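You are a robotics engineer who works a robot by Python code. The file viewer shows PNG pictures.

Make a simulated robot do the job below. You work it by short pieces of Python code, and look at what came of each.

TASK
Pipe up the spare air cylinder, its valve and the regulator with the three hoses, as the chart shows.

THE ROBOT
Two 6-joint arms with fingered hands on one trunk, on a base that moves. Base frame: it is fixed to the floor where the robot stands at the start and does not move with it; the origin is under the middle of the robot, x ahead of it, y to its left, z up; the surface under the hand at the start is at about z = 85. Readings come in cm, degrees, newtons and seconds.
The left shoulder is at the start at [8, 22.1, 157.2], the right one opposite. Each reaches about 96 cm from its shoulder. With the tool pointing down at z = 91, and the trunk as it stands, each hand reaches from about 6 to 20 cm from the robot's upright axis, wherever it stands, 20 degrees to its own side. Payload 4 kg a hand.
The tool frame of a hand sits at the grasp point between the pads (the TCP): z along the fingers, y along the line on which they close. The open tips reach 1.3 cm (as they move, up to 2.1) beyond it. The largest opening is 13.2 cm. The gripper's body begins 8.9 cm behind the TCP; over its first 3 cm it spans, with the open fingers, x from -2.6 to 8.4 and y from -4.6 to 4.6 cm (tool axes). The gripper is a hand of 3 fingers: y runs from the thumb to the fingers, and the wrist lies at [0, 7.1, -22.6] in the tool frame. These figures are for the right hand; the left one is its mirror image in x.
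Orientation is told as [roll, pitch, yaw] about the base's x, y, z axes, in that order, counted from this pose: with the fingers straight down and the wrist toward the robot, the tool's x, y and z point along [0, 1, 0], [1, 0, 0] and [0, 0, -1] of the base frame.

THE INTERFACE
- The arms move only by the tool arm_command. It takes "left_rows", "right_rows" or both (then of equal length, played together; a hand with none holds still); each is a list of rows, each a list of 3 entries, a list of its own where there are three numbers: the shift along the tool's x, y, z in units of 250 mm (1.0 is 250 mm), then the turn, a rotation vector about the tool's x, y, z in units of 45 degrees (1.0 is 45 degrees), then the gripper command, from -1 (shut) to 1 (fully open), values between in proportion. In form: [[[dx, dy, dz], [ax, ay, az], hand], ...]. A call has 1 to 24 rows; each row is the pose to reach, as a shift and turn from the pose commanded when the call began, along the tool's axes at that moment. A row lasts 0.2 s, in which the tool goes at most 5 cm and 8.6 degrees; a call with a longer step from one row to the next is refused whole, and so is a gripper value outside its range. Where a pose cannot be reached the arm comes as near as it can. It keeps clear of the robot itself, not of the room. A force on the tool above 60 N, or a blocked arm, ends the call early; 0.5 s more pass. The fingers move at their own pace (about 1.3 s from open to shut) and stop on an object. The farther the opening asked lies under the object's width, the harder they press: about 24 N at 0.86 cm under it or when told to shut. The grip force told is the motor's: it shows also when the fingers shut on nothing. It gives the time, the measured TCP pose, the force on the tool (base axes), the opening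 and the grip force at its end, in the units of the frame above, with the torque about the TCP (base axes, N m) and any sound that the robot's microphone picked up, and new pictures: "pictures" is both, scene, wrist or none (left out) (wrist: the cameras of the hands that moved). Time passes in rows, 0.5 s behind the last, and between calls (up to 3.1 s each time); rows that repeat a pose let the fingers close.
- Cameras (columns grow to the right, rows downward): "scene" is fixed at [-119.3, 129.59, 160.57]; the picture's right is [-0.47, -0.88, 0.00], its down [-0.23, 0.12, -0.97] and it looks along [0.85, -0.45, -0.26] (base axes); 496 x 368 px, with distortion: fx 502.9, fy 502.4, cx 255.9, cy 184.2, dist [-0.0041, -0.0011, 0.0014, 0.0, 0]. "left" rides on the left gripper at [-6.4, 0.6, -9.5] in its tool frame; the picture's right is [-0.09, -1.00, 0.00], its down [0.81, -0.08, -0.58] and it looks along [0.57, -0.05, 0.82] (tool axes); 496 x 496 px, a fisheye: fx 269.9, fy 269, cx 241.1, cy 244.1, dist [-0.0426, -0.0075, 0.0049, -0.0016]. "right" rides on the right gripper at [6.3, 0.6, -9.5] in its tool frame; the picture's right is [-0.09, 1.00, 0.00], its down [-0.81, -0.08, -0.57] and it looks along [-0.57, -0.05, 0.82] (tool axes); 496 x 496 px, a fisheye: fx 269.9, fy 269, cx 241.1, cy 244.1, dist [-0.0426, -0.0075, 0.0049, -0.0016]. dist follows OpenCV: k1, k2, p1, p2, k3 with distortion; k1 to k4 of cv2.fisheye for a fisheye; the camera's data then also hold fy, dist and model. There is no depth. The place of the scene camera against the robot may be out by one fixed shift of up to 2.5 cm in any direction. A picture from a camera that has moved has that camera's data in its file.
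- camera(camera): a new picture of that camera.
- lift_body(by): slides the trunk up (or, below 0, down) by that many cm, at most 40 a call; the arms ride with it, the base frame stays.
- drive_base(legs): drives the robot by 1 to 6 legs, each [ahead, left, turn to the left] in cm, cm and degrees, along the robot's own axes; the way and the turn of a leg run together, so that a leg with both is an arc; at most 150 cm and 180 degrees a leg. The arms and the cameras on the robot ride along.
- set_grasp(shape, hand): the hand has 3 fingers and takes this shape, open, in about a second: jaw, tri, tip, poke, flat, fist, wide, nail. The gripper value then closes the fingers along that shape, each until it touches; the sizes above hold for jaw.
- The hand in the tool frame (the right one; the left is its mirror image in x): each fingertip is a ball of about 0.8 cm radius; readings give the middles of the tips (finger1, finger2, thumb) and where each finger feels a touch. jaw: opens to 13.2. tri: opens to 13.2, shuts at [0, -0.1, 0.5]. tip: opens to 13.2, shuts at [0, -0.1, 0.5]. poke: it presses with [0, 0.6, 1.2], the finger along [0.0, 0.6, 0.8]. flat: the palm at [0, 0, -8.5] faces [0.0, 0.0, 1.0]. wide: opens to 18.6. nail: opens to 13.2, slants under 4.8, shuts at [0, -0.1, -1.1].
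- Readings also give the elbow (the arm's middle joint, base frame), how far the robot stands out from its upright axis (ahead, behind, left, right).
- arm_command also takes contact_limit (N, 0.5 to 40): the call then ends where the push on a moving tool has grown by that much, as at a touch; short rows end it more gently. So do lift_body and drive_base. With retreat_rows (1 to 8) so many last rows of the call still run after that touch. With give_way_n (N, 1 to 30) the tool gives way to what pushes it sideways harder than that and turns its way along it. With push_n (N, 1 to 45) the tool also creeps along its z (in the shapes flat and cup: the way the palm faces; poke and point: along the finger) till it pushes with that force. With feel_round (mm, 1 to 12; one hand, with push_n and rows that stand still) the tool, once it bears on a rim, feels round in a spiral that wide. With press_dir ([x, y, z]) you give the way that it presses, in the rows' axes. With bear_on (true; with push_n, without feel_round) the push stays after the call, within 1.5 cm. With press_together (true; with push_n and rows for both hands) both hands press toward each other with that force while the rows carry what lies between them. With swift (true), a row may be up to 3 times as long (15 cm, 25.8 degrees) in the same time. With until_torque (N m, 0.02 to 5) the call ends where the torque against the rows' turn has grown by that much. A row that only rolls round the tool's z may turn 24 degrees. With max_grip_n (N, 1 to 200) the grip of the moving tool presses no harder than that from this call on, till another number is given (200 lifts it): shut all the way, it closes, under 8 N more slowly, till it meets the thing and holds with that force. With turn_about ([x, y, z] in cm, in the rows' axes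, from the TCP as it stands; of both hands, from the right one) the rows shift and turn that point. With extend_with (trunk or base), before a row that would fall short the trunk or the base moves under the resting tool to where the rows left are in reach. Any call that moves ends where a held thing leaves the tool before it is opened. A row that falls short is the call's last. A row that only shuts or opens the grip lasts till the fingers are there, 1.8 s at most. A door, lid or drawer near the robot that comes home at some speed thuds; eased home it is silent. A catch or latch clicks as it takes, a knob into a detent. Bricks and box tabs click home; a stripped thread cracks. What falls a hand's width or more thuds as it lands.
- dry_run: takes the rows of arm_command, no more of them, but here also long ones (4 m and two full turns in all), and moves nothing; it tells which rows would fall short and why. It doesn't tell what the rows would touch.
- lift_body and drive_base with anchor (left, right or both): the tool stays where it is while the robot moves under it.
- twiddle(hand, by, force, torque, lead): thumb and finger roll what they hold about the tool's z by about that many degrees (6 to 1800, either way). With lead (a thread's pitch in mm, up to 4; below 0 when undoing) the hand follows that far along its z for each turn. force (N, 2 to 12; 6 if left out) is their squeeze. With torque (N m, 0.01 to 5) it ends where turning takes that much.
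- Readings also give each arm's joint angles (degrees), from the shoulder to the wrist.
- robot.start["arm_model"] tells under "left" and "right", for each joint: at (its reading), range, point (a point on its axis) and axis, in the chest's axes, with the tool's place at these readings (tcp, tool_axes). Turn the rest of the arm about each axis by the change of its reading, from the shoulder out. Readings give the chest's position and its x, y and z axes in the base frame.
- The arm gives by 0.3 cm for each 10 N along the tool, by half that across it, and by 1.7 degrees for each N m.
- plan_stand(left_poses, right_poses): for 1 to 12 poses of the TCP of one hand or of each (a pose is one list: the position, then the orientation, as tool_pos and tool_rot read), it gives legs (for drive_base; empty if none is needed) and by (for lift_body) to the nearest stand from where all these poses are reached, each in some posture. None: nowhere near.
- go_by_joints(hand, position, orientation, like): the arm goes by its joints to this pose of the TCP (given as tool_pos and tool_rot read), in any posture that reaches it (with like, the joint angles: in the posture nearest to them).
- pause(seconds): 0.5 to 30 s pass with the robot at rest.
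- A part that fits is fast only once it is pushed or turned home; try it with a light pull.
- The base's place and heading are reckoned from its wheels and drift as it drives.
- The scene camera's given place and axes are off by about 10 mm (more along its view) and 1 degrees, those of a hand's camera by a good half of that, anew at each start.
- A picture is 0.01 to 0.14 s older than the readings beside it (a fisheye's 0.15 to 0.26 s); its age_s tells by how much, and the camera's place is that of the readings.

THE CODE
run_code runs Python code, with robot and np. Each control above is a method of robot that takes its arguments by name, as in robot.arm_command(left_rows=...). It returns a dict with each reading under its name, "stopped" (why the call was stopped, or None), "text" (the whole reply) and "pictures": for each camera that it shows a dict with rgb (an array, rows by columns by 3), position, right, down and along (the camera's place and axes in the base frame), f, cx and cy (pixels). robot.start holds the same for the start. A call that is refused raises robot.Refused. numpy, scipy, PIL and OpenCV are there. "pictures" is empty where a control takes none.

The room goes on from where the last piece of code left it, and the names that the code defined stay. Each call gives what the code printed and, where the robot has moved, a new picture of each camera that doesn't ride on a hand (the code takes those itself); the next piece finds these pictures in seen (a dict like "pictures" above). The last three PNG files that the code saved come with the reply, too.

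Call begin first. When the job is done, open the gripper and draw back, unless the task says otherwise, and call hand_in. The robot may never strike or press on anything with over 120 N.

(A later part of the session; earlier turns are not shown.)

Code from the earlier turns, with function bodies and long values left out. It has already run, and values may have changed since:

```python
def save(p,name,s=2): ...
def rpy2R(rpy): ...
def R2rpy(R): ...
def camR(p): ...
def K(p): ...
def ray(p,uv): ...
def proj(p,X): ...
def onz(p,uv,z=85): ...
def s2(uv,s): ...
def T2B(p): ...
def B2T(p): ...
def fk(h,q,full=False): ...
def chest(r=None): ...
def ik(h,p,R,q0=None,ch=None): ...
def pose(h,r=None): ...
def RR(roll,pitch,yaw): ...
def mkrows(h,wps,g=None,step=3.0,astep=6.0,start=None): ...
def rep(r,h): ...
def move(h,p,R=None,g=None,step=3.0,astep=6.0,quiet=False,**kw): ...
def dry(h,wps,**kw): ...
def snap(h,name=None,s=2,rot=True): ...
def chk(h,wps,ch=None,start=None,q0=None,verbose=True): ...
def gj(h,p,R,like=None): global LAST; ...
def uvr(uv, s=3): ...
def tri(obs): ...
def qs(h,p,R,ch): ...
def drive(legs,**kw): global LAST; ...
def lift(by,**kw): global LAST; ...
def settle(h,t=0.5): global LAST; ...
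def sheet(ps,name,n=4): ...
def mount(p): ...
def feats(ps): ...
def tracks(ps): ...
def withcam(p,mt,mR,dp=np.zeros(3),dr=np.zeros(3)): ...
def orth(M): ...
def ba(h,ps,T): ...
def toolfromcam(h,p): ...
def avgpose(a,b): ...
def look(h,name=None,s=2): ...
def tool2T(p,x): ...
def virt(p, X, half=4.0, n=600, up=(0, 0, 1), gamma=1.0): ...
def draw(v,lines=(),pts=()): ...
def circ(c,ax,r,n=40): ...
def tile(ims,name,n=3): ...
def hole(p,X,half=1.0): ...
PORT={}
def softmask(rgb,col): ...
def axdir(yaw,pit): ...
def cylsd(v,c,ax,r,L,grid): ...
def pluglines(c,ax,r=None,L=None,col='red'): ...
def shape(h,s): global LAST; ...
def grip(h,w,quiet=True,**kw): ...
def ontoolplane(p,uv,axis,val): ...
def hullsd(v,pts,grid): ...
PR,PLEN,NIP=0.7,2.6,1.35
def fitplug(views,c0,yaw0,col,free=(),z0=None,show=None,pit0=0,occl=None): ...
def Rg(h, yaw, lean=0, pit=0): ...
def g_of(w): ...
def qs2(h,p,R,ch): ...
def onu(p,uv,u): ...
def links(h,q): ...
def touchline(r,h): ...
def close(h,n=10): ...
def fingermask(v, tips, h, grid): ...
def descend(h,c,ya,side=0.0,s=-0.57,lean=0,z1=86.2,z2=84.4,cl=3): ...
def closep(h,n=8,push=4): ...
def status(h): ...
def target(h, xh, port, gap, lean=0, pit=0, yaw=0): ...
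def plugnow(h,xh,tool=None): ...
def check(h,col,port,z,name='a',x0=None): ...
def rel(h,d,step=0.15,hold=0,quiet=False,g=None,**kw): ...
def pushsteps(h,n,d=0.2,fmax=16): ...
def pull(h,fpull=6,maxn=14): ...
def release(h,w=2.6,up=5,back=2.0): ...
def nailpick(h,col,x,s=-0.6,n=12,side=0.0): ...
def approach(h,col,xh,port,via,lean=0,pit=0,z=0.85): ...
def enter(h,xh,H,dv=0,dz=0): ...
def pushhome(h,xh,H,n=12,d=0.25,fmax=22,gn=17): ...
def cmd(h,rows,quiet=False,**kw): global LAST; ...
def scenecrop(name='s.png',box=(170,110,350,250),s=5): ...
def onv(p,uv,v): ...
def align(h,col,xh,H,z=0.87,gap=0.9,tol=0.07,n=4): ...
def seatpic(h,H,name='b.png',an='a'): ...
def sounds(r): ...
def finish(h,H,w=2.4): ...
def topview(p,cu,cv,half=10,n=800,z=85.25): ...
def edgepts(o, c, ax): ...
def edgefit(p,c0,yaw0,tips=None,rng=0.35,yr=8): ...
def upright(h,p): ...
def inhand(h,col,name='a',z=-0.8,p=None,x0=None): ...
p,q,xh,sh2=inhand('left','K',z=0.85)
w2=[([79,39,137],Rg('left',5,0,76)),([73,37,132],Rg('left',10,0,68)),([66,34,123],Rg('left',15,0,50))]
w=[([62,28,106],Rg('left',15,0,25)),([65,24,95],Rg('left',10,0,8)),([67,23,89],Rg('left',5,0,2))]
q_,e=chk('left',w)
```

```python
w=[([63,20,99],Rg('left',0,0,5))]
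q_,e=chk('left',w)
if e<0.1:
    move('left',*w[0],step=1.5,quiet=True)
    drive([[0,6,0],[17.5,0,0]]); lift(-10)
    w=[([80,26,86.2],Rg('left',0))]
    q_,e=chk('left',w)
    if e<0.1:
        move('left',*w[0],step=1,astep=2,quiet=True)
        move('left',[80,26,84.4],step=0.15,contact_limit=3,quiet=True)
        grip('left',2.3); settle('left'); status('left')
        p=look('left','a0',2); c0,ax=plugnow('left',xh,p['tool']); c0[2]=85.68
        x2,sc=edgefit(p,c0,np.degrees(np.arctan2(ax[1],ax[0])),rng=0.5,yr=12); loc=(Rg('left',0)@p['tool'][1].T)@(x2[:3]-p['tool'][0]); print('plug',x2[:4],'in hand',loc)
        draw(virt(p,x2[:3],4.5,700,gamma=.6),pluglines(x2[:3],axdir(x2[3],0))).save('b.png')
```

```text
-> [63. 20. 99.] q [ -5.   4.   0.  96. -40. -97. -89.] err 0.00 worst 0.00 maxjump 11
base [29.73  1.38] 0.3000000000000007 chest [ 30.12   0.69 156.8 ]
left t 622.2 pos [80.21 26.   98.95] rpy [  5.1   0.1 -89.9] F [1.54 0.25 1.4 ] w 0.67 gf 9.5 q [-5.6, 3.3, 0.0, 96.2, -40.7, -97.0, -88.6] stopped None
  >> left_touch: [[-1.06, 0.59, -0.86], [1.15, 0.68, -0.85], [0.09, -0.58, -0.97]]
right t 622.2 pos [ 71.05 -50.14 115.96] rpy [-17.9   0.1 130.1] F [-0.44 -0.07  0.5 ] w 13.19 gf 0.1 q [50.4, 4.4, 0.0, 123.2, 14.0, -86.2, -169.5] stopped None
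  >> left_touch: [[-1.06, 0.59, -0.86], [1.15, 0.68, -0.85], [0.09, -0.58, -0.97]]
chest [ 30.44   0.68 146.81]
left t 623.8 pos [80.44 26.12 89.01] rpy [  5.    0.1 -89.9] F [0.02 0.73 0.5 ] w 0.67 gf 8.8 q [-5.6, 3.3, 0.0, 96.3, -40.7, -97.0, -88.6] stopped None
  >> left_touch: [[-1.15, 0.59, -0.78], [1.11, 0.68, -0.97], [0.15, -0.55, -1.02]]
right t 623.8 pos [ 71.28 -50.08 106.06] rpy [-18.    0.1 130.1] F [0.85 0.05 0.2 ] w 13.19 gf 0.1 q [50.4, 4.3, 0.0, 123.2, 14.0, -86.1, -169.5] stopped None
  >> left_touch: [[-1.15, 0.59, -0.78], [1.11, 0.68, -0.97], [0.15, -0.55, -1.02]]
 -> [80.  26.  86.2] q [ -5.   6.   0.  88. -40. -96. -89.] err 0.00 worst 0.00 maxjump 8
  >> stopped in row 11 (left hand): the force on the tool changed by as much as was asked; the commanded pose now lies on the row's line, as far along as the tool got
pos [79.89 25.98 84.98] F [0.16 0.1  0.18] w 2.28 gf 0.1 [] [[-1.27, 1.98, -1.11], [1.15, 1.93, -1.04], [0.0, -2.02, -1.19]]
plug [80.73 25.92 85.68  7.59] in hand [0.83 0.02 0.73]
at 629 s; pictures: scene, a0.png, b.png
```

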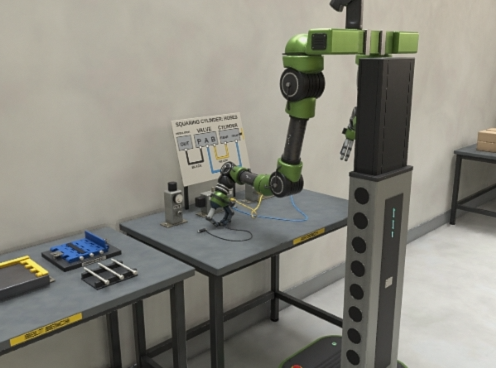

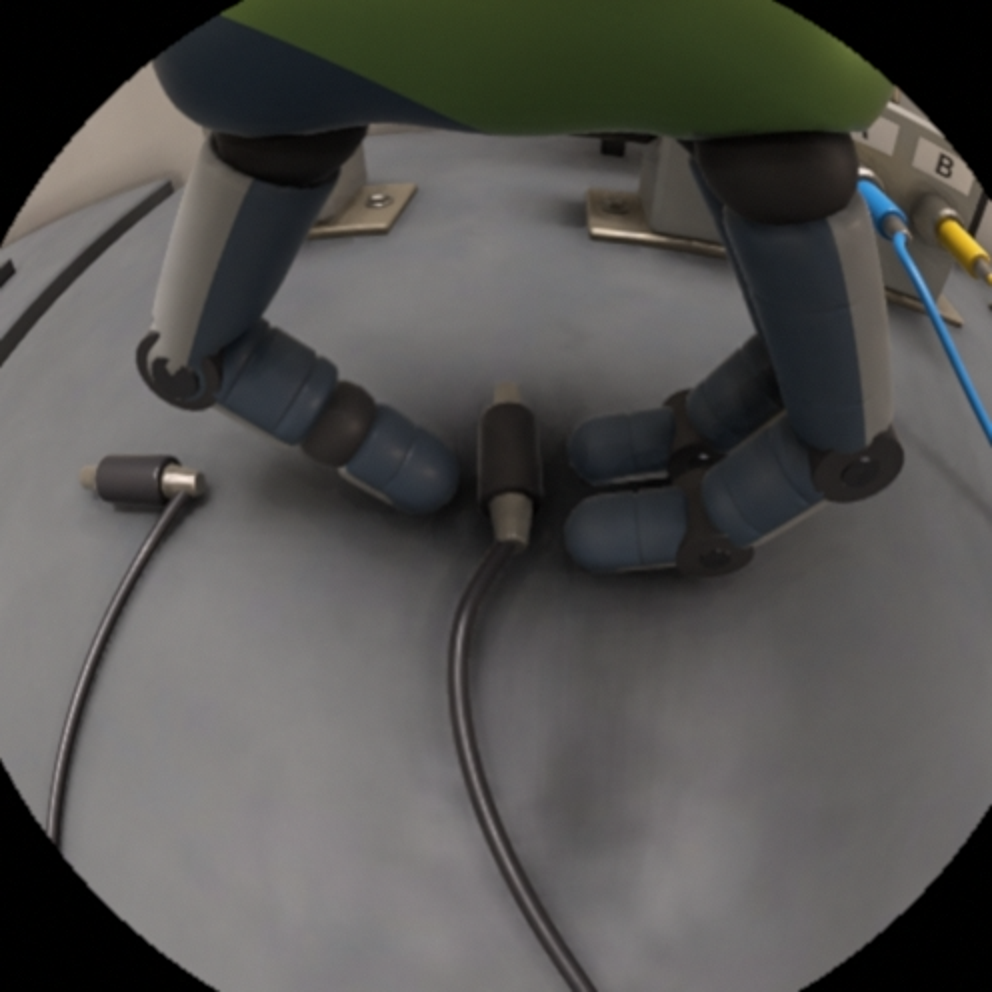

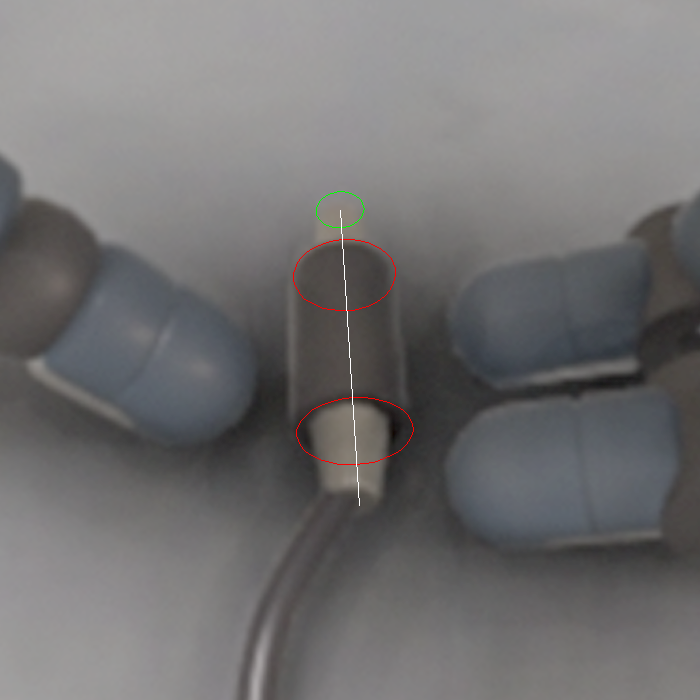

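```python
rel('left',[0.2,0,0.1],quiet=True)
rel('left',[0,0,-0.8],step=0.08,contact_limit=4,quiet=True); settle('left'); status('left')
closep('left',8,push=4); zs=[pose('left')[0][2]]
p=look('left'); zs.append(p['tool'][0][2]); zh=85.68-np.mean(zs); print('zh',zh)
rel('left',[0,0,1.0],step=0.3,quiet=True); grip('left',None,max_grip_n=10); settle('left',1); status('left')
zh=float(np.clip(zh,0.8,0.95))
p,q,xh,sh2=inhand('left','K',z=zh); print(xh); tile(sh2,'c.png')
xh[3]=np.clip(xh[3],2,5)
xh,H=approach('left','K',xh,PORT['P']+[0,-.15,0],[([82,21,92],Rg('left',-3,-8))],lean=-12,z=zh)
```

```text
>> stopped in row 7 (left hand): the force on the tool changed by as much as was asked; the commanded pose now lies on the row's line, as far along as the tool got
pos [80.12 25.83 84.98] F [-0.41  0.02  2.23] w 2.33 gf 0.0 ['left_touch: [-, -, [-0.14, -1.93, -0.24]]'] [[-1.27, 1.98, -1.11], [1.15, 1.93, -1.04], [0.0, -2.02, -1.19]]
pos [80.07 25.87 84.68] w 1.03 gf 8.0 ['left_touch: [[-1.18, 0.69, -1.0], [1.04, 0.66, -0.94], [-0.01, -0.68, -0.89]]'] [[-1.16, 1.24, -1.04], [1.12, 1.12, -1.1], [0.03, -1.26, -1.3]]
zh 0.9991991856662423
pos [80.15 25.87 85.49] F [ 0.06 -0.13  0.12] w 0.82 gf 10.4 ['left_touch: [[-1.1, 0.64, -1.0], [1.14, 0.58, -0.94], [0.05, -0.61, -1.09]]'] [[-1.16, 1.24, -1.04], [1.12, 1.12, -1.1], [-0.01, -1.31, -1.26]]
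[ 0.55 -0.09  0.95  7.77  0.  ]
 -> [80.15 25.87 88.49] q [ -5.   7.   0.  91. -40. -99. -91.] err 0.00 worst 0.00 maxjump 4
 -> [82. 21. 92.] q [  -7.   10.    0.   94.  -33. -104.  -94.] err 0.00 worst 0.00 maxjump 4
 -> [84.37 18.44 89.56] q [ -8.  13.   0.  87. -28. -99. -91.] err 0.00 worst 0.00 maxjump 7
 -> [86.87 18.44 89.56] q [ -7.  17.   0.  81. -28. -97. -91.] err 0.00 worst 0.00 maxjump 7
 -> [90.17 18.44 89.56] q [ -7.  22.   0.  73. -28. -95. -90.] err 0.00 worst 0.00 maxjump 8
pos [86.92 18.5  89.47] F [-0.2  -0.3  -0.23] w 0.82 gf 9.9 ['left_touch: [[-1.06, 0.56, -1.0], [1.09, 0.6, -0.97], [0.07, -0.63, -1.06]]'] [[-1.16, 1.24, -1.04], [1.12, 1.12, -1.1], [-0.01, -1.31, -1.26]]
inhand [ 0.57 -0.08  0.95  8.27  0.  ] tip [90.07 18.69 90.37] axis [ 2.92 -0.53] hole [91.56 18.5  90.68] hole-tip [ 1.48 -0.2   0.31]
at 643 s; pictures: scene, c.png, a.png, b.png
```

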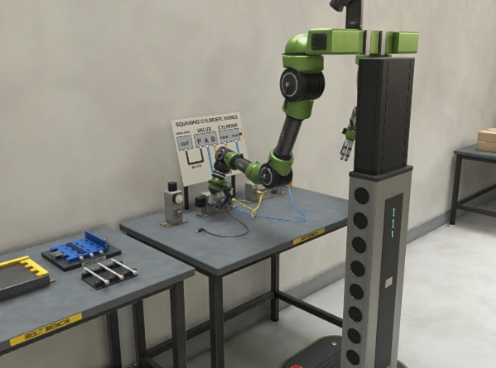

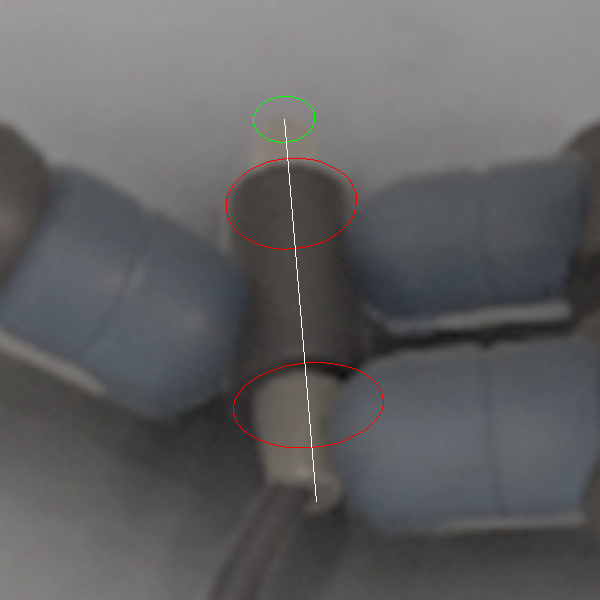

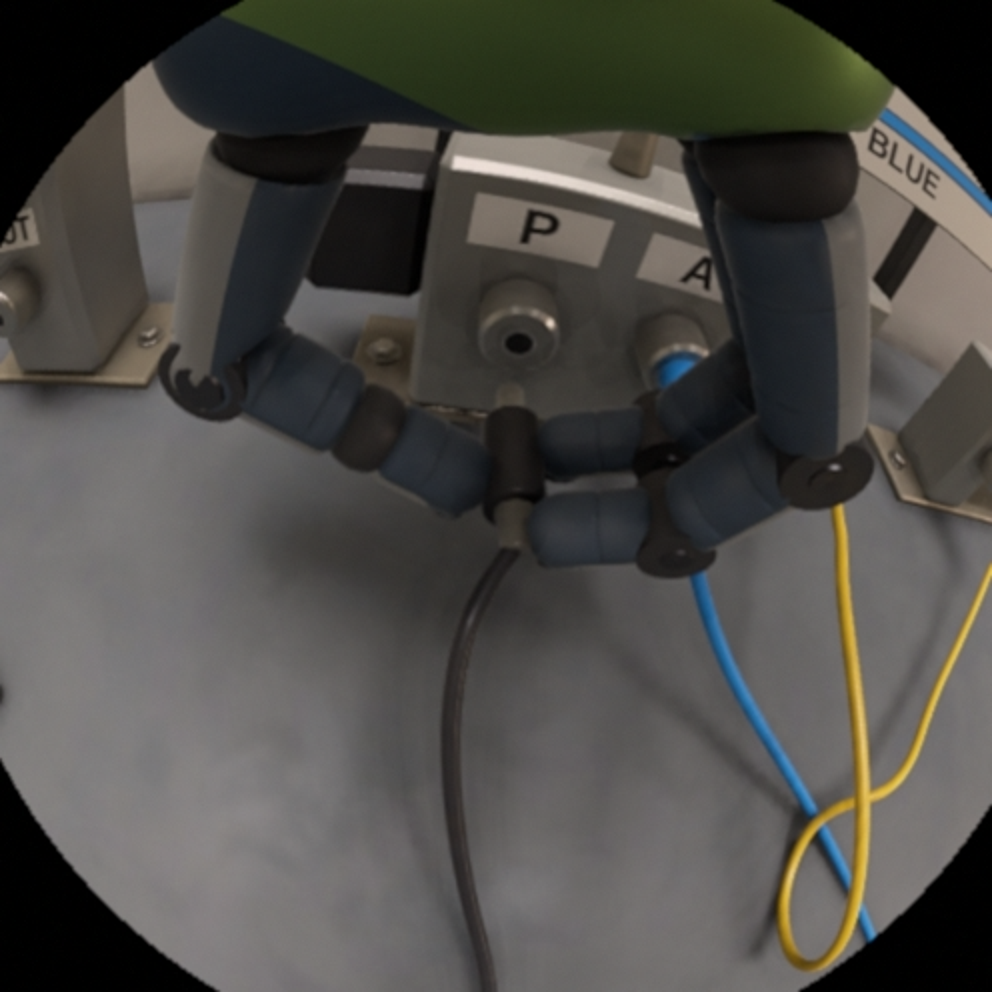

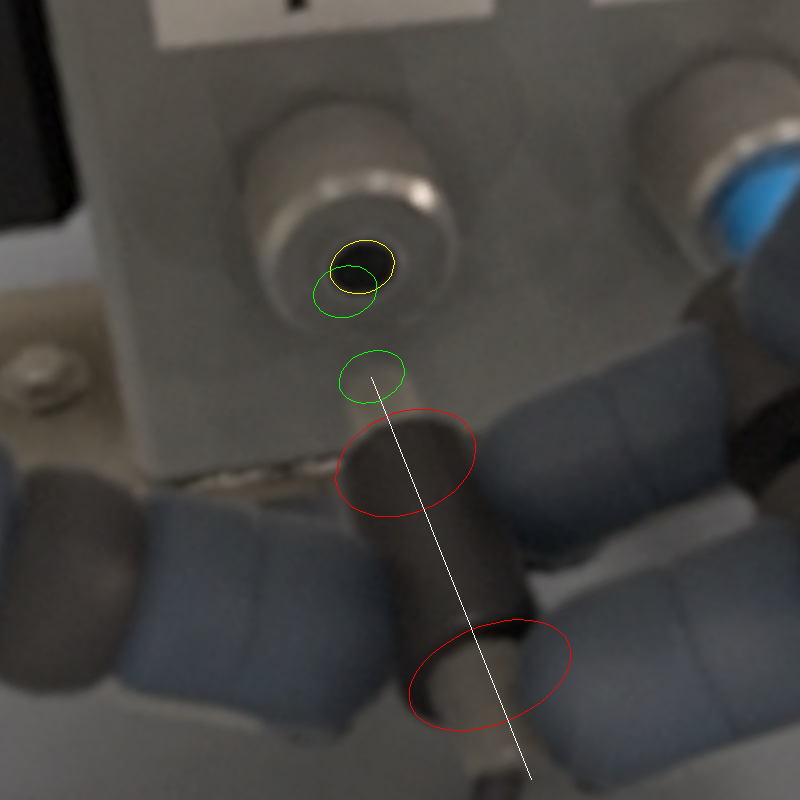

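```python
def check(h,col,port,z,name='a',x0=None):
    p,q,xh,sh=inhand(h,col,name=name,z=z,x0=x0)
    c,ax=plugnow(h,xh,p['tool']); tip=c+ax*(PLEN/2+NIP)
    H=onz(p,hole(p,port),90.46)
    print('inhand',xh,'tip',tip,'axis',np.degrees(ax[1:]),'hole',H,'hole-tip',H-tip)
    v=virt(p,(c+H)/2,4,800,gamma=.7)
    draw(v,pluglines(c,ax)+[(circ(H,[1,0,0],.36),'yellow'),(circ([H[0],tip[1],tip[2]],[1,0,0],.36),'lime')]).save('b.png')
    return xh,H
xh,H=check('left','K',H,0.92)
xh,H,d=align('left','K',xh,H,z=0.92,n=2)
```

```text
inhand [ 0.6  -0.08  0.92  8.15  0.  ] tip [90.1  18.68 90.34] axis [ 2.8  -0.51] hole [91.85 18.44 90.46] hole-tip [ 1.75 -0.24  0.12]
inhand [ 0.59 -0.07  0.92  8.2   0.  ] tip [90.89 18.42 90.39] axis [ 2.88 -0.48] hole [91.77 18.38 90.46] hole-tip [ 0.88 -0.03  0.07]
at 645 s; pictures: scene, a.png, b.png
```

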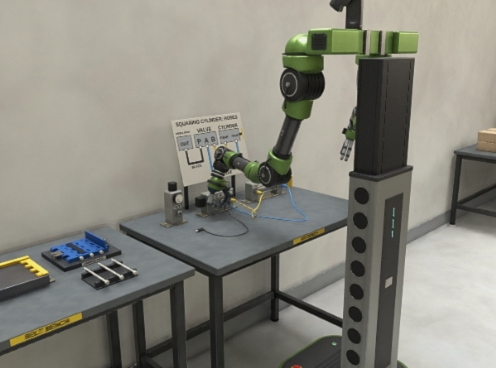

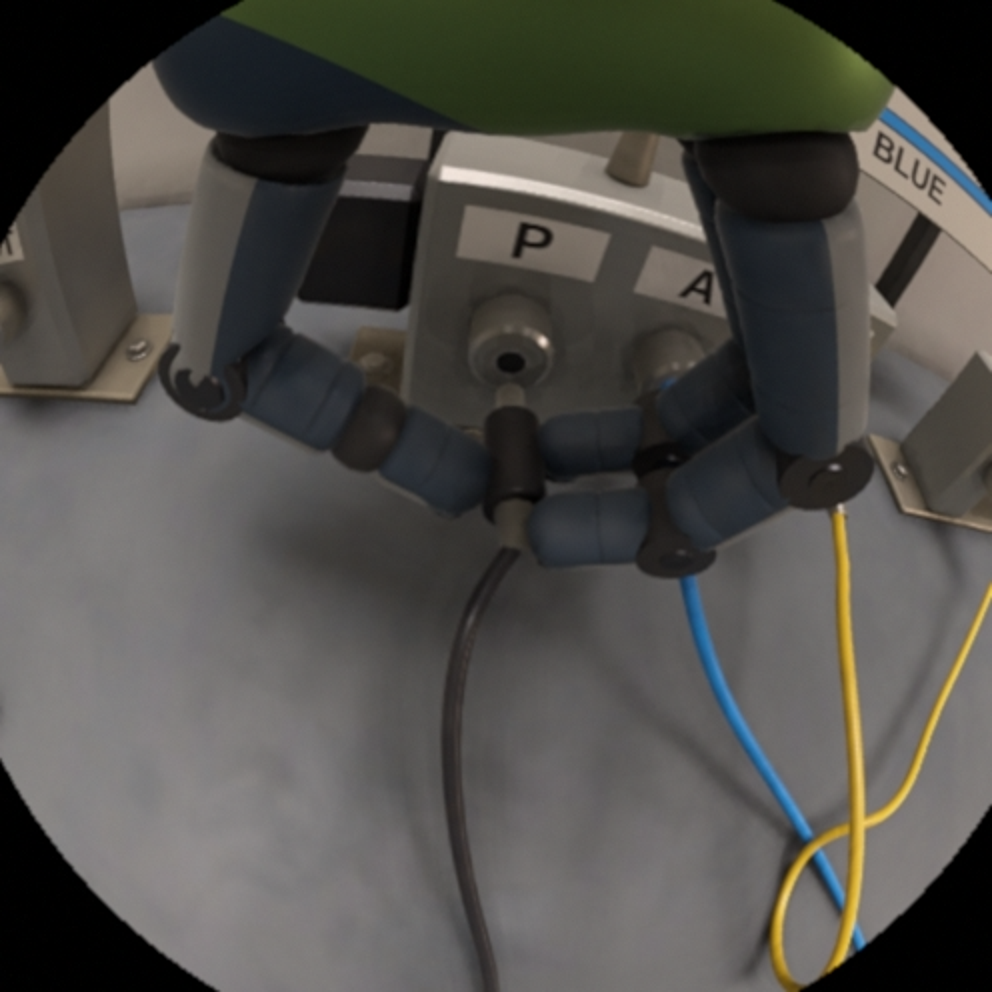

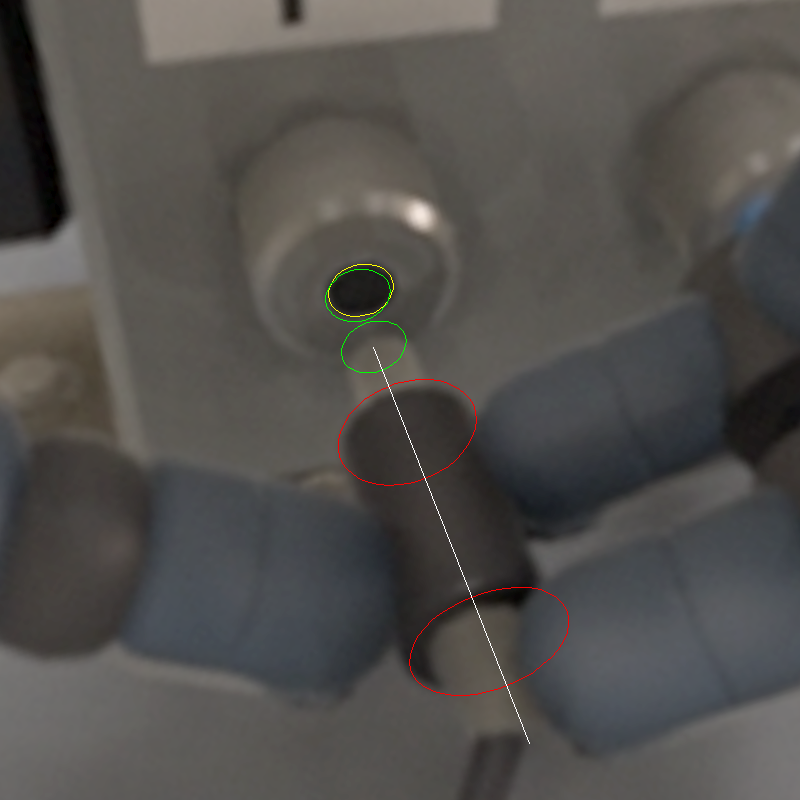

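```python
dd=enter('left',xh,H,-0.02,0.05)
if dd>0.35: pushhome('left',xh,H,fmax=19)
seatpic('left',H);
```

```text
>> stopped in row 10 (left hand): the force on the tool changed by as much as was asked; the commanded pose now lies on the row's line, as far along as the tool got
pos [89.11 18.23 89.65] F [-2.75 -0.23 -0.19] w 0.82 gf 9.7 ['left_touch: [[-1.15, 0.62, -0.99], [1.13, 0.64, -1.03], [0.14, -0.57, -1.12]]'] [[-1.19, 1.09, -1.06], [1.12, 1.12, -1.1], [-0.01, -1.31, -1.26]]
depth [0.57 0.04 0.1 ]
0 depth [0.59 0.04 0.12] F [-4.5   0.06 -0.19] gf 10.1 [] ['left_touch: [[-0.98, 0.62, -1.0], [1.1, 0.55, -0.97], [0.13, -0.58, -1.11]]']
1 depth [ 0.9   0.03 -0.03] F [-5.09  0.64  0.18] gf 16.5 [] ['left_touch: [[-1.07, 0.57, -1.11], [1.07, 0.51, -1.0], [0.12, -0.6, -1.21]]']
2 depth [ 1.03  0.01 -0.01] F [-9.05  0.34  0.72] gf 16.8 [] ['left_touch: [[-0.98, 0.63, -1.12], [1.08, 0.55, -1.05], [0.11, -0.59, -1.17]]']
3 depth [ 1.09  0.04 -0.05] F [-12.41   0.13   1.32] gf 16.9 [] ['left_touch: [[-1.07, 0.66, -1.1], [1.04, 0.63, -1.04], [0.09, -0.65, -1.21]]']
  >> heard: snap
4 depth [ 1.47 -0.09 -0.02] F [-10.05   1.08   0.41] gf 16.7 ['heard: snap'] ['left_touch: [[-0.94, 0.55, -1.02], [1.18, 0.59, -1.15], [-0.02, -0.58, -1.19]]']
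5 depth [ 1.56  0.07 -0.09] F [-13.95   0.6    1.57] gf 17.0 [] ['left_touch: [[-0.99, 0.73, -1.08], [1.08, 0.61, -1.1], [0.11, -0.6, -1.22]]']
6 depth [ 1.6   0.09 -0.09] F [-18.93   0.53   2.44] gf 16.8 [] ['left_touch: [[-0.94, 0.72, -1.06], [1.13, 0.67, -1.1], [0.11, -0.61, -1.19]]']
7 depth [ 1.68  0.02 -0.11] F [-22.53   1.25   1.31] gf 17.0 [] ['left_touch: [[-0.79, 0.77, -1.08], [1.18, 0.67, -1.06], [0.06, -0.62, -1.21]]']
at 659 s; pictures: scene, a.png, b.png
```

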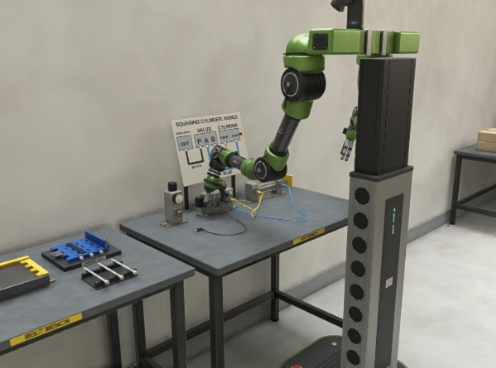

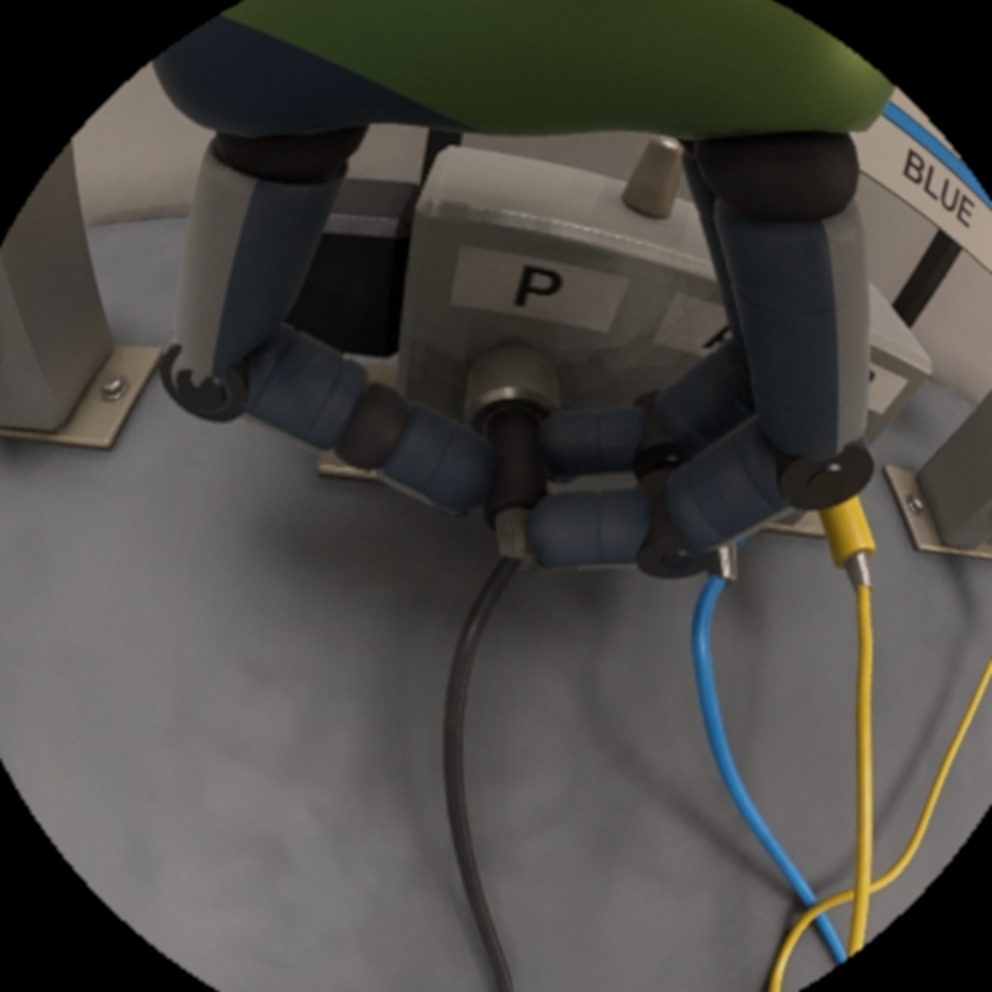

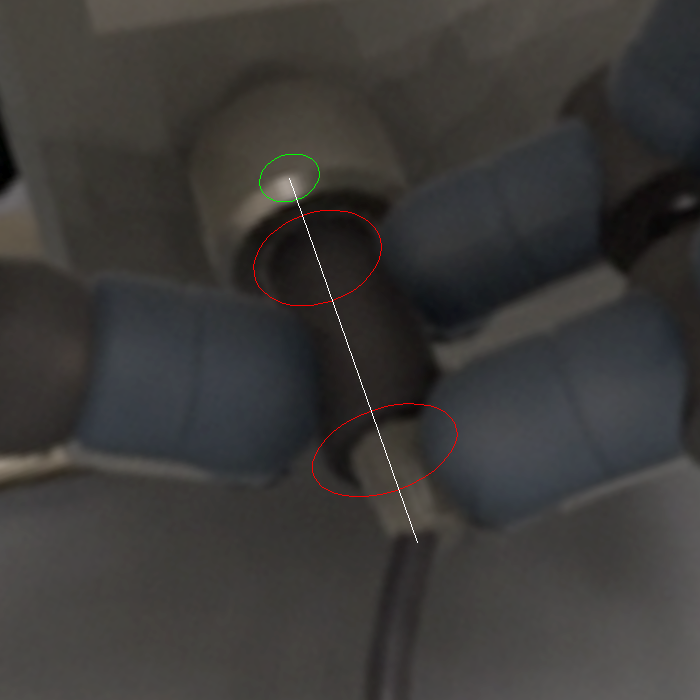

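```python
import inspect
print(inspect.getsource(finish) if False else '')
print(H)
status('left')
r=finish('left',H)
print(r)
status('left')
```

```text
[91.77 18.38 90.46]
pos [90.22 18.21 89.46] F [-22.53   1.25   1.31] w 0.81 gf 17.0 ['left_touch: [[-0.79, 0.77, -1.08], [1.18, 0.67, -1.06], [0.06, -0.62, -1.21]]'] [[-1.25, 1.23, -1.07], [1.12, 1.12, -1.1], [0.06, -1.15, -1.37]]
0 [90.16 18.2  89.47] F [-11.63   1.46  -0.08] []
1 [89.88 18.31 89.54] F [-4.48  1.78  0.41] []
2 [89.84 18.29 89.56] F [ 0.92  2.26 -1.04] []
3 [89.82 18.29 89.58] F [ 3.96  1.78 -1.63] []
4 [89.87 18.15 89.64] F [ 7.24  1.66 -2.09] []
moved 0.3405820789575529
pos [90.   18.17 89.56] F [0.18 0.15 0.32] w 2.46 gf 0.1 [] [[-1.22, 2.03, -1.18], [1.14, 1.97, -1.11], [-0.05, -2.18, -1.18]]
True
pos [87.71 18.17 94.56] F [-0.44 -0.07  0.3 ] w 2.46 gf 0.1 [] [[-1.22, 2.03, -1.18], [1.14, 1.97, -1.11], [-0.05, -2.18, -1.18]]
at 670 s; pictures: scene
```

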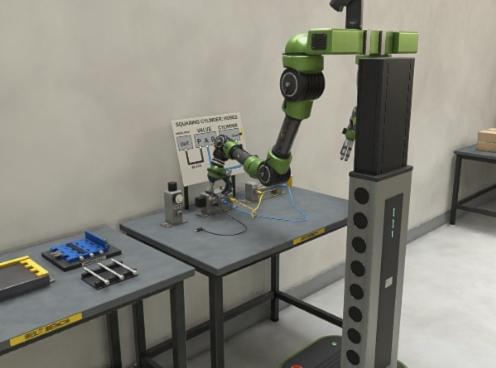

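```python
grip('left',4.6)
p,R=pose('left'); print(p)
print(chk('left',[([82,22,97],Rg('left',0,-12)),([78,30,99],Rg('left',20,0)),([78,33,99],Rg('left',45,0)),([79,33,99],Rg('left',60,0))]))
```

```text
[87.7  18.2  94.55]
 -> [82. 22. 97.] q [  -4.   11.    0.  101.  -30. -112.  -98.] err 0.00 worst 0.00 maxjump 7
 -> [78. 30. 99.] q [   2.    7.    0.  106.  -43. -115.  -92.] err 2.75 worst 2.75 maxjump 7
 -> [78. 33. 99.] q [  10.    7.    0.  101.  -38. -115.  -74.] err 8.07 worst 8.07 maxjump 7
 -> [79. 33. 99.] q [  12.    8.    0.   96.  -32. -115.  -59.] err 11.48 worst 11.48 maxjump 8
(array([  12.04,    8.19,    0.  ,   96.18,  -31.76, -115.  ,  -58.8 ]), np.float64(11.481870585003112))
at 671 s; pictures: scene
```

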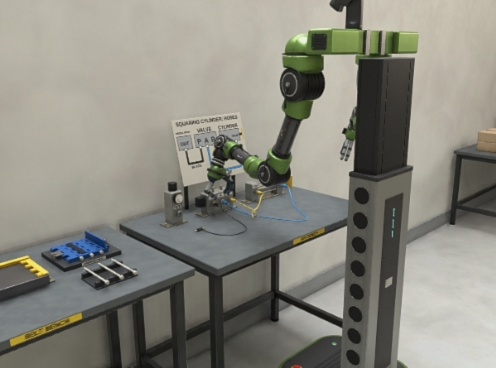

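```python
import types
move('left',[83,22,98],Rg('left',0,-12))
print(chk('left',[([83,30,99],Rg('left',0,-12,5))]))
p=look('left','a.png',2)
scenecrop()
```

```text
left t 671.8 pos [83.   21.96 98.  ] rpy [  0.1 -12.  -89.8] F [-0.38  0.12  0.  ] w 4.58 gf 0.1 q [-4.0, 12.9, 0.0, 101.2, -30.6, -112.8, -98.3] stopped None
  >> left joints allow a turn about the tool's z of: [80.0, 0.0]
 -> [83. 30. 99.] q [   7.   11.    0.  105.  -28. -105. -106.] err 0.00 worst 0.00 maxjump 5
(array([   6.83,   10.98,    0.  ,  104.92,  -28.17, -105.45, -105.81]), np.float64(1.8580791874688932e-13))
at 672 s; pictures: scene, a.png.png, s.png
```

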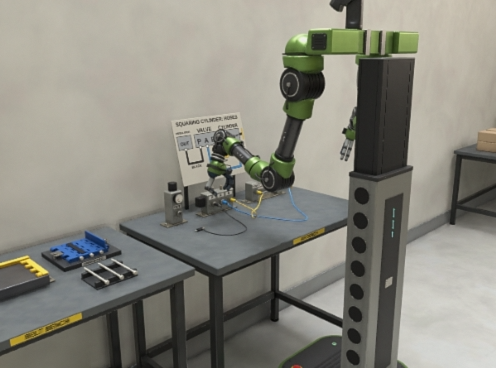

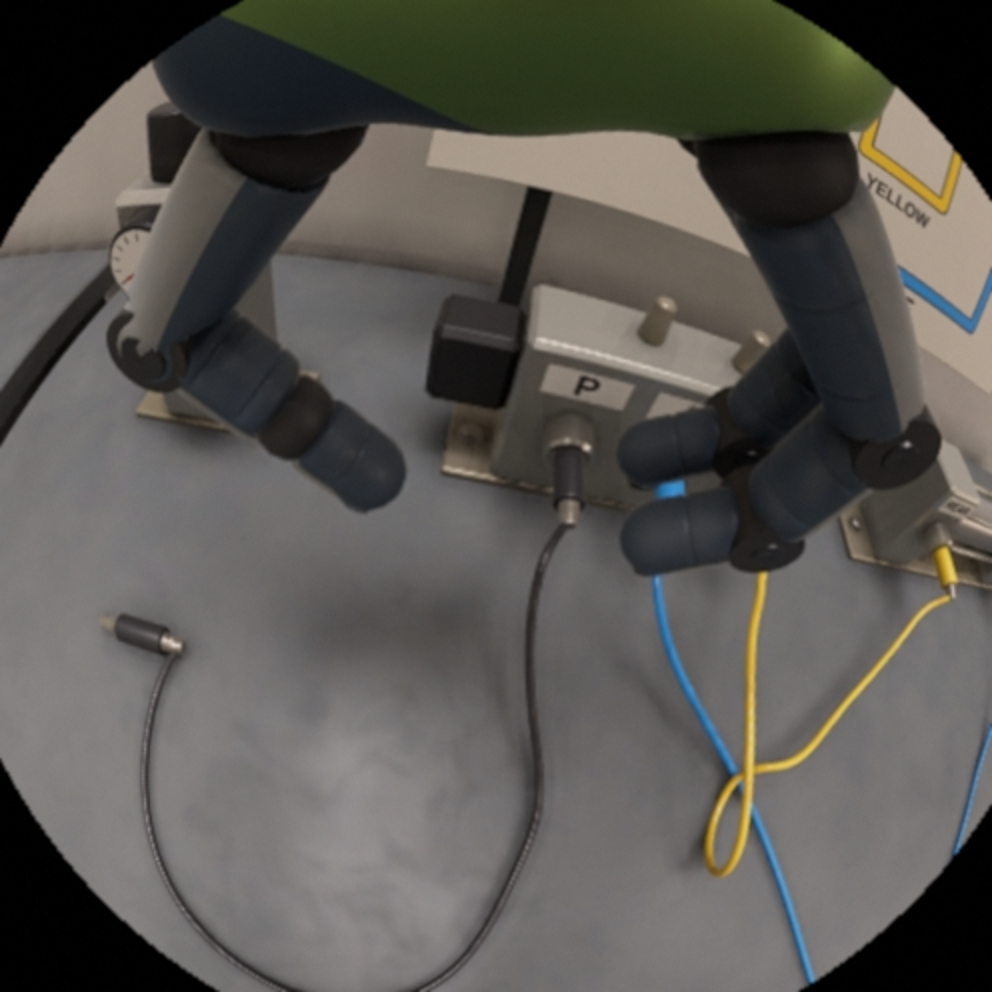

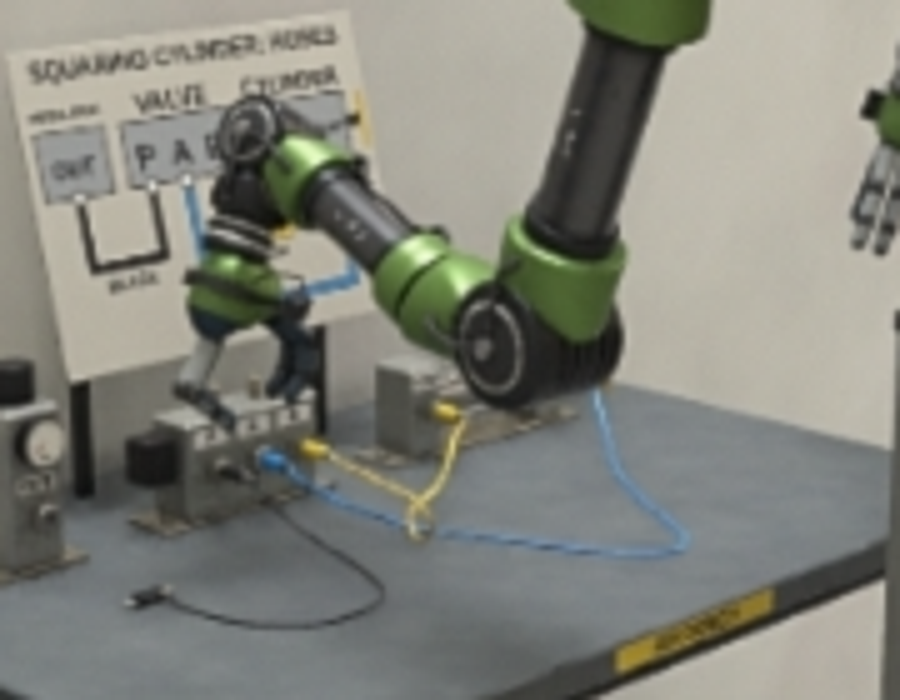

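```python
a=onz(p,uvr((103,622),2),85.68); b=onz(p,uvr((180,648),2),85.68); c=onz(p,uvr((140,633),2),85.68)
print(a,b,c,np.degrees(np.arctan2(*(a-b)[[1,0]])))
move('left',[82,34,97],Rg('left',0,-12,0))
p=look('left','a.png',2)
```

```text
[80.51 38.73 85.68] [80.64 34.06 85.68] [80.68 36.4  85.68] 91.64082608537451
left t 673.4 pos [82.07 34.1  97.22] rpy [ -0.1 -12.1 -89.9] F [0.13 0.07 0.1 ] w 4.58 gf 0.0 q [11.6, 12.2, 0.0, 100.4, -28.4, -104.7, -110.8] stopped None
  >> left joints allow a turn about the tool's z of: [60.0, -10.0]
at 673 s; pictures: scene, a.png.png
```

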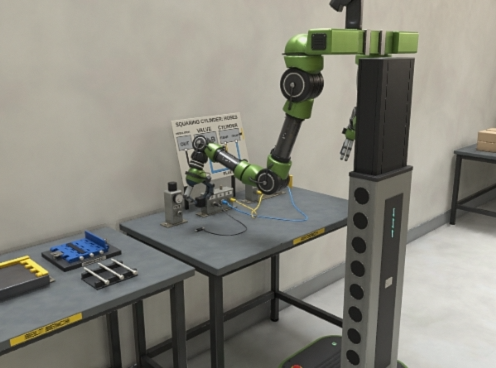

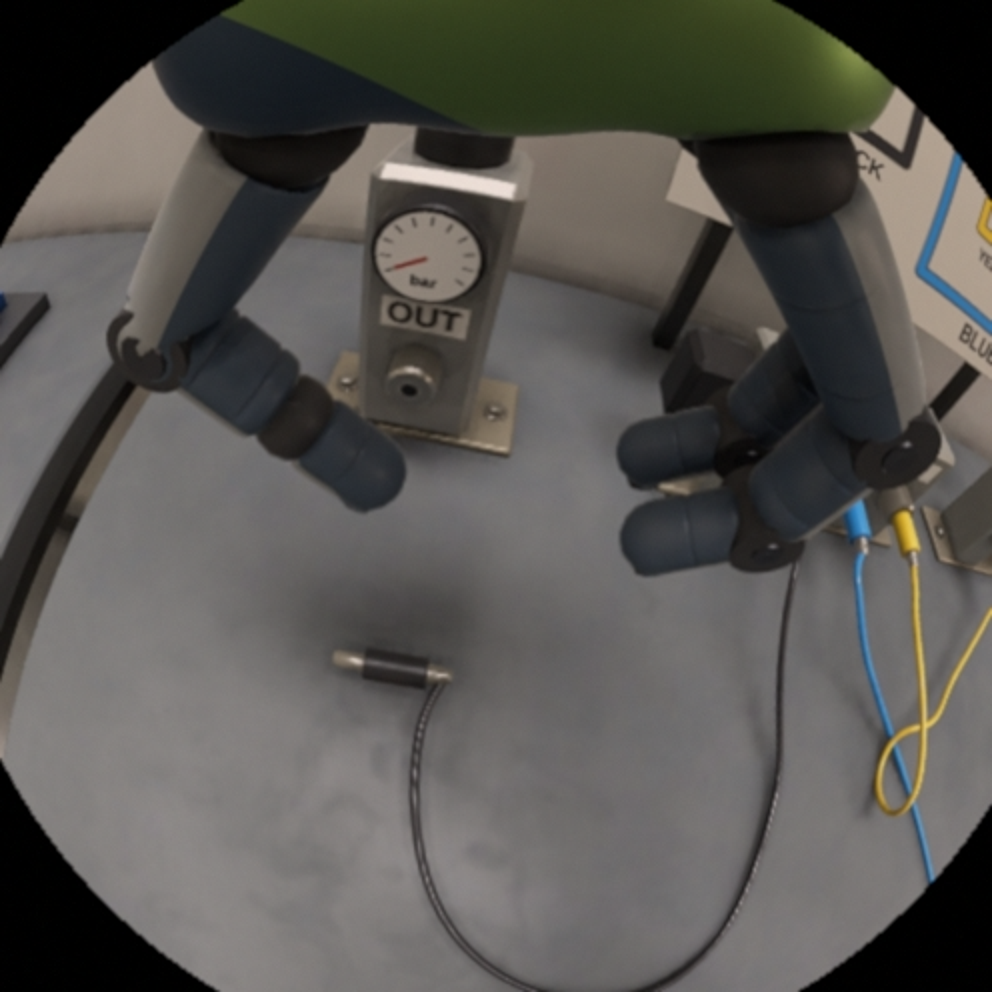

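```python
a=onz(p,uvr((333,658),2),85.68); b=onz(p,uvr((452,677),2),85.68); c=onz(p,uvr((396,668),2),85.68)
print(a,b,c,np.degrees(np.arctan2(*(a-b)[[1,0]])))
x,sc=edgefit(p,np.array([c[0],c[1],85.68]),90); print(x,sc)
pK=p
print(onz(p,uvr((409,389),2),90.46))
print(chest())
import dis
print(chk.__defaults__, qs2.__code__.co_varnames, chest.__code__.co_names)
```

```text
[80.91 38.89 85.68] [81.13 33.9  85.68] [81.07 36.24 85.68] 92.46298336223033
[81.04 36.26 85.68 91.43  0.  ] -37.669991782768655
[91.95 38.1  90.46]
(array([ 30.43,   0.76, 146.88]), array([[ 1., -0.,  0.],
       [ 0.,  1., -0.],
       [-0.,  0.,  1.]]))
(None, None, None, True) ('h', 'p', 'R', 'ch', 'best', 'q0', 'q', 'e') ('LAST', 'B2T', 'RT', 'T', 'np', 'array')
at 673 s; pictures: none, as the robot has not moved
```

```python
I3=np.eye(3)
pk=np.array([81.05,35.6,85.5])
for cz in (147,152,157.5):
  for cu in (18,24,30):
    for cv in (1,10,18):
        ch=(np.array([cu,cv,cz]),I3)
        q0=np.array([12,12,0,90,-28,-100,-60.])
        out=[]
        for (P_,R_) in [(pk,Rg('left',91)),(pk+[0,0,8],Rg('left',91)),(pk+[0,0,8],Rg('left',45)),(np.array([90.1,38.1,89.5]),Rg('left',0))]:
            q,e=ik('left',P_,R_,q0,ch)
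            out.append('%5.1f q6 %4.0f q7 %4.0f q2 %3.0f q4 %3.0f'%(e,q[5],q[6],q[1],q[3]))
        print(cz,cu,cv,' | '.join(out))
```

```text
147 18 1   2.2 q6 -102 q7  -10 q2  52 q4  12 |   0.7 q6 -115 q7  -11 q2  54 q4  21 |   0.0 q6 -112 q7  -59 q2  40 q4  49 |   1.5 q6  -67 q7  -80 q2  56 q4  12
147 18 10   1.4 q6 -103 q7   -2 q2  52 q4  12 |   1.6 q6 -115 q7   -3 q2  55 q4  18 |   0.9 q6 -115 q7  -50 q2  40 q4  47 |   1.1 q6  -72 q7  -74 q2  55 q4  12
147 18 18   1.4 q6 -103 q7    4 q2  52 q4  12 |   1.6 q6 -115 q7    5 q2  55 q4  19 |   1.5 q6 -115 q7  -41 q2  45 q4  38 |   1.5 q6  -76 q7  -69 q2  56 q4  12
147 24 1   0.4 q6 -115 q7  -13 q2  38 q4  38 |   5.0 q6 -115 q7  -12 q2  54 q4  16 |   1.8 q6 -115 q7  -64 q2  28 q4  67 |   0.0 q6  -80 q7  -92 q2  37 q4  47
147 24 10   1.5 q6 -115 q7   -3 q2  38 q4  37 |   5.9 q6 -115 q7   -3 q2  56 q4  12 |   4.5 q6 -115 q7  -55 q2  28 q4  64 |   0.0 q6  -87 q7  -86 q2  35 q4  50
147 24 18   1.4 q6 -115 q7    6 q2  38 q4  37 |   5.9 q6 -115 q7    5 q2  55 q4  13 |   5.9 q6 -115 q7  -43 q2  35 q4  50 |   0.0 q6  -91 q7  -80 q2  37 q4  47
147 30 1   4.0 q6 -115 q7  -15 q2  30 q4  46 |   8.8 q6 -110 q7  -13 q2  59 q4   2 |   3.5 q6 -115 q7  -69 q2  16 q4  84 |   0.0 q6  -86 q7  -98 q2  24 q4  68
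147 30 10   5.3 q6 -115 q7   -4 q2  29 q4  46 |   9.8 q6 -112 q7   -3 q2  58 q4   2 |   6.5 q6 -115 q7  -59 q2  13 q4  84 |   0.0 q6  -93 q7  -91 q2  23 q4  70
147 30 18   5.2 q6 -115 q7    7 q2  29 q4  47 |   9.8 q6 -112 q7    5 q2  58 q4   2 |   8.6 q6 -115 q7  -48 q2  15 q4  80 |   0.0 q6  -98 q7  -84 q2  24 q4  68
152 18 1   4.4 q6  -96 q7   -9 q2  49 q4  12 |   1.0 q6 -105 q7  -10 q2  55 q4  12 |   0.0 q6 -102 q7  -52 q2  43 q4  34 |   3.6 q6  -62 q7  -76 q2  52 q4  12
152 18 10   3.6 q6  -97 q7   -2 q2  49 q4  12 |   0.2 q6 -106 q7   -2 q2  54 q4  12 |   0.0 q6 -108 q7  -45 q2  41 q4  37 |   3.2 q6  -68 q7  -71 q2  52 q4  12
152 18 18   3.6 q6  -97 q7    4 q2  49 q4  12 |   0.2 q6 -106 q7    5 q2  54 q4  12 |   0.0 q6 -109 q7  -37 q2  44 q4  32 |   3.6 q6  -72 q7  -66 q2  52 q4  12
152 24 1   0.6 q6  -98 q7  -10 q2  47 q4  12 |   2.4 q6 -115 q7  -13 q2  43 q4  31 |   0.0 q6 -111 q7  -59 q2  28 q4  60 |   0.0 q6  -70 q7  -83 q2  42 q4  28
152 24 10   0.0 q6 -104 q7   -3 q2  41 q4  23 |   3.4 q6 -115 q7   -3 q2  43 q4  29 |   0.9 q6 -115 q7  -50 q2  27 q4  60 |   0.0 q6  -77 q7  -78 q2  40 q4  33
152 24 18   0.0 q6 -104 q7    5 q2  41 q4  23 |   3.4 q6 -115 q7    6 q2  43 q4  29 |   2.2 q6 -115 q7  -41 q2  31 q4  53 |   0.0 q6  -80 q7  -71 q2  43 q4  27
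152 30 1   0.0 q6 -115 q7  -14 q2  26 q4  50 |   6.4 q6 -115 q7  -15 q2  37 q4  36 |   0.3 q6 -115 q7  -64 q2  17 q4  77 |   0.0 q6  -79 q7  -92 q2  26 q4  57
152 30 10   1.0 q6 -115 q7   -4 q2  24 q4  51 |   7.5 q6 -115 q7   -4 q2  39 q4  31 |   3.2 q6 -115 q7  -54 q2  15 q4  76 |   0.0 q6  -86 q7  -85 q2  24 q4  59
152 30 18   1.0 q6 -115 q7    6 q2  24 q4  51 |   7.5 q6 -115 q7    6 q2  39 q4  32 |   5.0 q6 -115 q7  -43 q2  17 q4  71 |   0.0 q6  -91 q7  -78 q2  26 q4  57
157.5 18 1   7.1 q6  -89 q7   -9 q2  45 q4  12 |   3.3 q6  -99 q7   -9 q2  51 q4  12 |   1.4 q6  -88 q7  -44 q2  50 q4  12 |   6.2 q6  -58 q7  -72 q2  48 q4  12
157.5 18 10   6.3 q6  -90 q7   -2 q2  45 q4  12 |   2.5 q6 -100 q7   -2 q2  50 q4  12 |   1.0 q6  -91 q7  -37 q2  49 q4  12 |   5.8 q6  -62 q7  -67 q2  48 q4  12
157.5 18 18   6.3 q6  -90 q7    4 q2  45 q4  12 |   2.5 q6 -100 q7    4 q2  50 q4  12 |   1.5 q6  -94 q7  -31 q2  50 q4  12 |   6.2 q6  -66 q7  -62 q2  48 q4  12
157.5 24 1   3.4 q6  -91 q7  -10 q2  43 q4  12 |   0.0 q6 -109 q7  -12 q2  41 q4  29 |   0.0 q6 -102 q7  -53 q2  31 q4  46 |   2.1 q6  -59 q7  -73 q2  46 q4  12
157.5 24 10   2.6 q6  -92 q7   -2 q2  43 q4  12 |   0.0 q6 -114 q7   -3 q2  36 q4  38 |   0.0 q6 -107 q7  -45 q2  29 q4  48 |   1.7 q6  -65 q7  -67 q2  46 q4  12
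157.5 24 18   2.6 q6  -92 q7    4 q2  43 q4  12 |   0.0 q6 -113 q7    5 q2  36 q4  38 |   0.0 q6 -110 q7  -37 q2  31 q4  45 |   2.2 q6  -69 q7  -62 q2  46 q4  12
157.5 30 1   0.0 q6  -96 q7  -11 q2  37 q4  20 |   2.0 q6 -115 q7  -15 q2  28 q4  49 |   0.0 q6 -107 q7  -58 q2  18 q4  66 |   0.0 q6  -69 q7  -84 q2  30 q4  40
157.5 30 10   0.0 q6 -103 q7   -3 q2  30 q4  33 |   3.2 q6 -115 q7   -4 q2  26 q4  50 |   0.0 q6 -113 q7  -48 q2  17 q4  68 |   0.0 q6  -77 q7  -77 q2  28 q4  43
157.5 30 18   0.0 q6 -103 q7    5 q2  30 q4  33 |   3.1 q6 -115 q7    6 q2  26 q4  50 |   0.8 q6 -115 q7  -39 q2  19 q4  64 |   0.0 q6  -81 q7  -70 q2  31 q4  39
at 673 s; pictures: none, as the robot has not moved
```

```python
print(chk('left',[([81,27,98],Rg('left',20,-10,15))]))
move('left',[81,27,98],Rg('left',20,-10,15))
settle('left',0.5)
p2=look('left','a.png',2)
v1=virt(pK,np.array([93,38.1,96.]),half=9,n=700); v2=virt(p2,np.array([93,38.1,96.]),half=9,n=700)
def boxl(lo,hi):
    L=[]
    import itertools
    for ax in range(3):
        o=[i for i in range(3) if i!=ax]
        for a_,b_ in itertools.product((0,1),(0,1)):
            A=np.zeros(3);B=np.zeros(3);A[ax]=lo[ax];B[ax]=hi[ax]
            for i,s_ in zip(o,(a_,b_)): A[i]=B[i]=(lo,hi)[s_][i]
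            L.append(np.array([A,B]))
    return L
print(type(v1), v1.keys() if isinstance(v1,dict) else None)
print(type(pluglines(np.array([0,0,0.]),np.array([1,0,0.]))[0]), pluglines(np.array([0,0,0.]),np.array([1,0,0.]))[0][1] )
```

```text
-> [81. 27. 98.] q [  -1.    3.    0.  112.  -35. -109.  -79.] err 0.00 worst 0.00 maxjump 11
(array([  -0.9 ,    2.96,    0.  ,  111.88,  -35.2 , -108.9 ,  -78.62]), np.float64(1.8614378968562005e-12))
left t 674.8 pos [80.91 26.9  97.91] rpy [ 15.   -9.5 -73. ] F [ 0.19 -0.06 -0.2 ] w 4.58 gf 0.0 q [-1.2, 2.6, 0.0, 112.4, -35.4, -108.9, -78.9] stopped None
  >> left joints allow a turn about the tool's z of: [90.0, -10.0]
<class 'dict'> dict_keys(['rgb', 'position', 'right', 'down', 'along', 'f', 'fy', 'cx', 'cy', 'model', 'dist', 'tool'])
<class 'tuple'> red
at 675 s; pictures: scene, a.png.png
```

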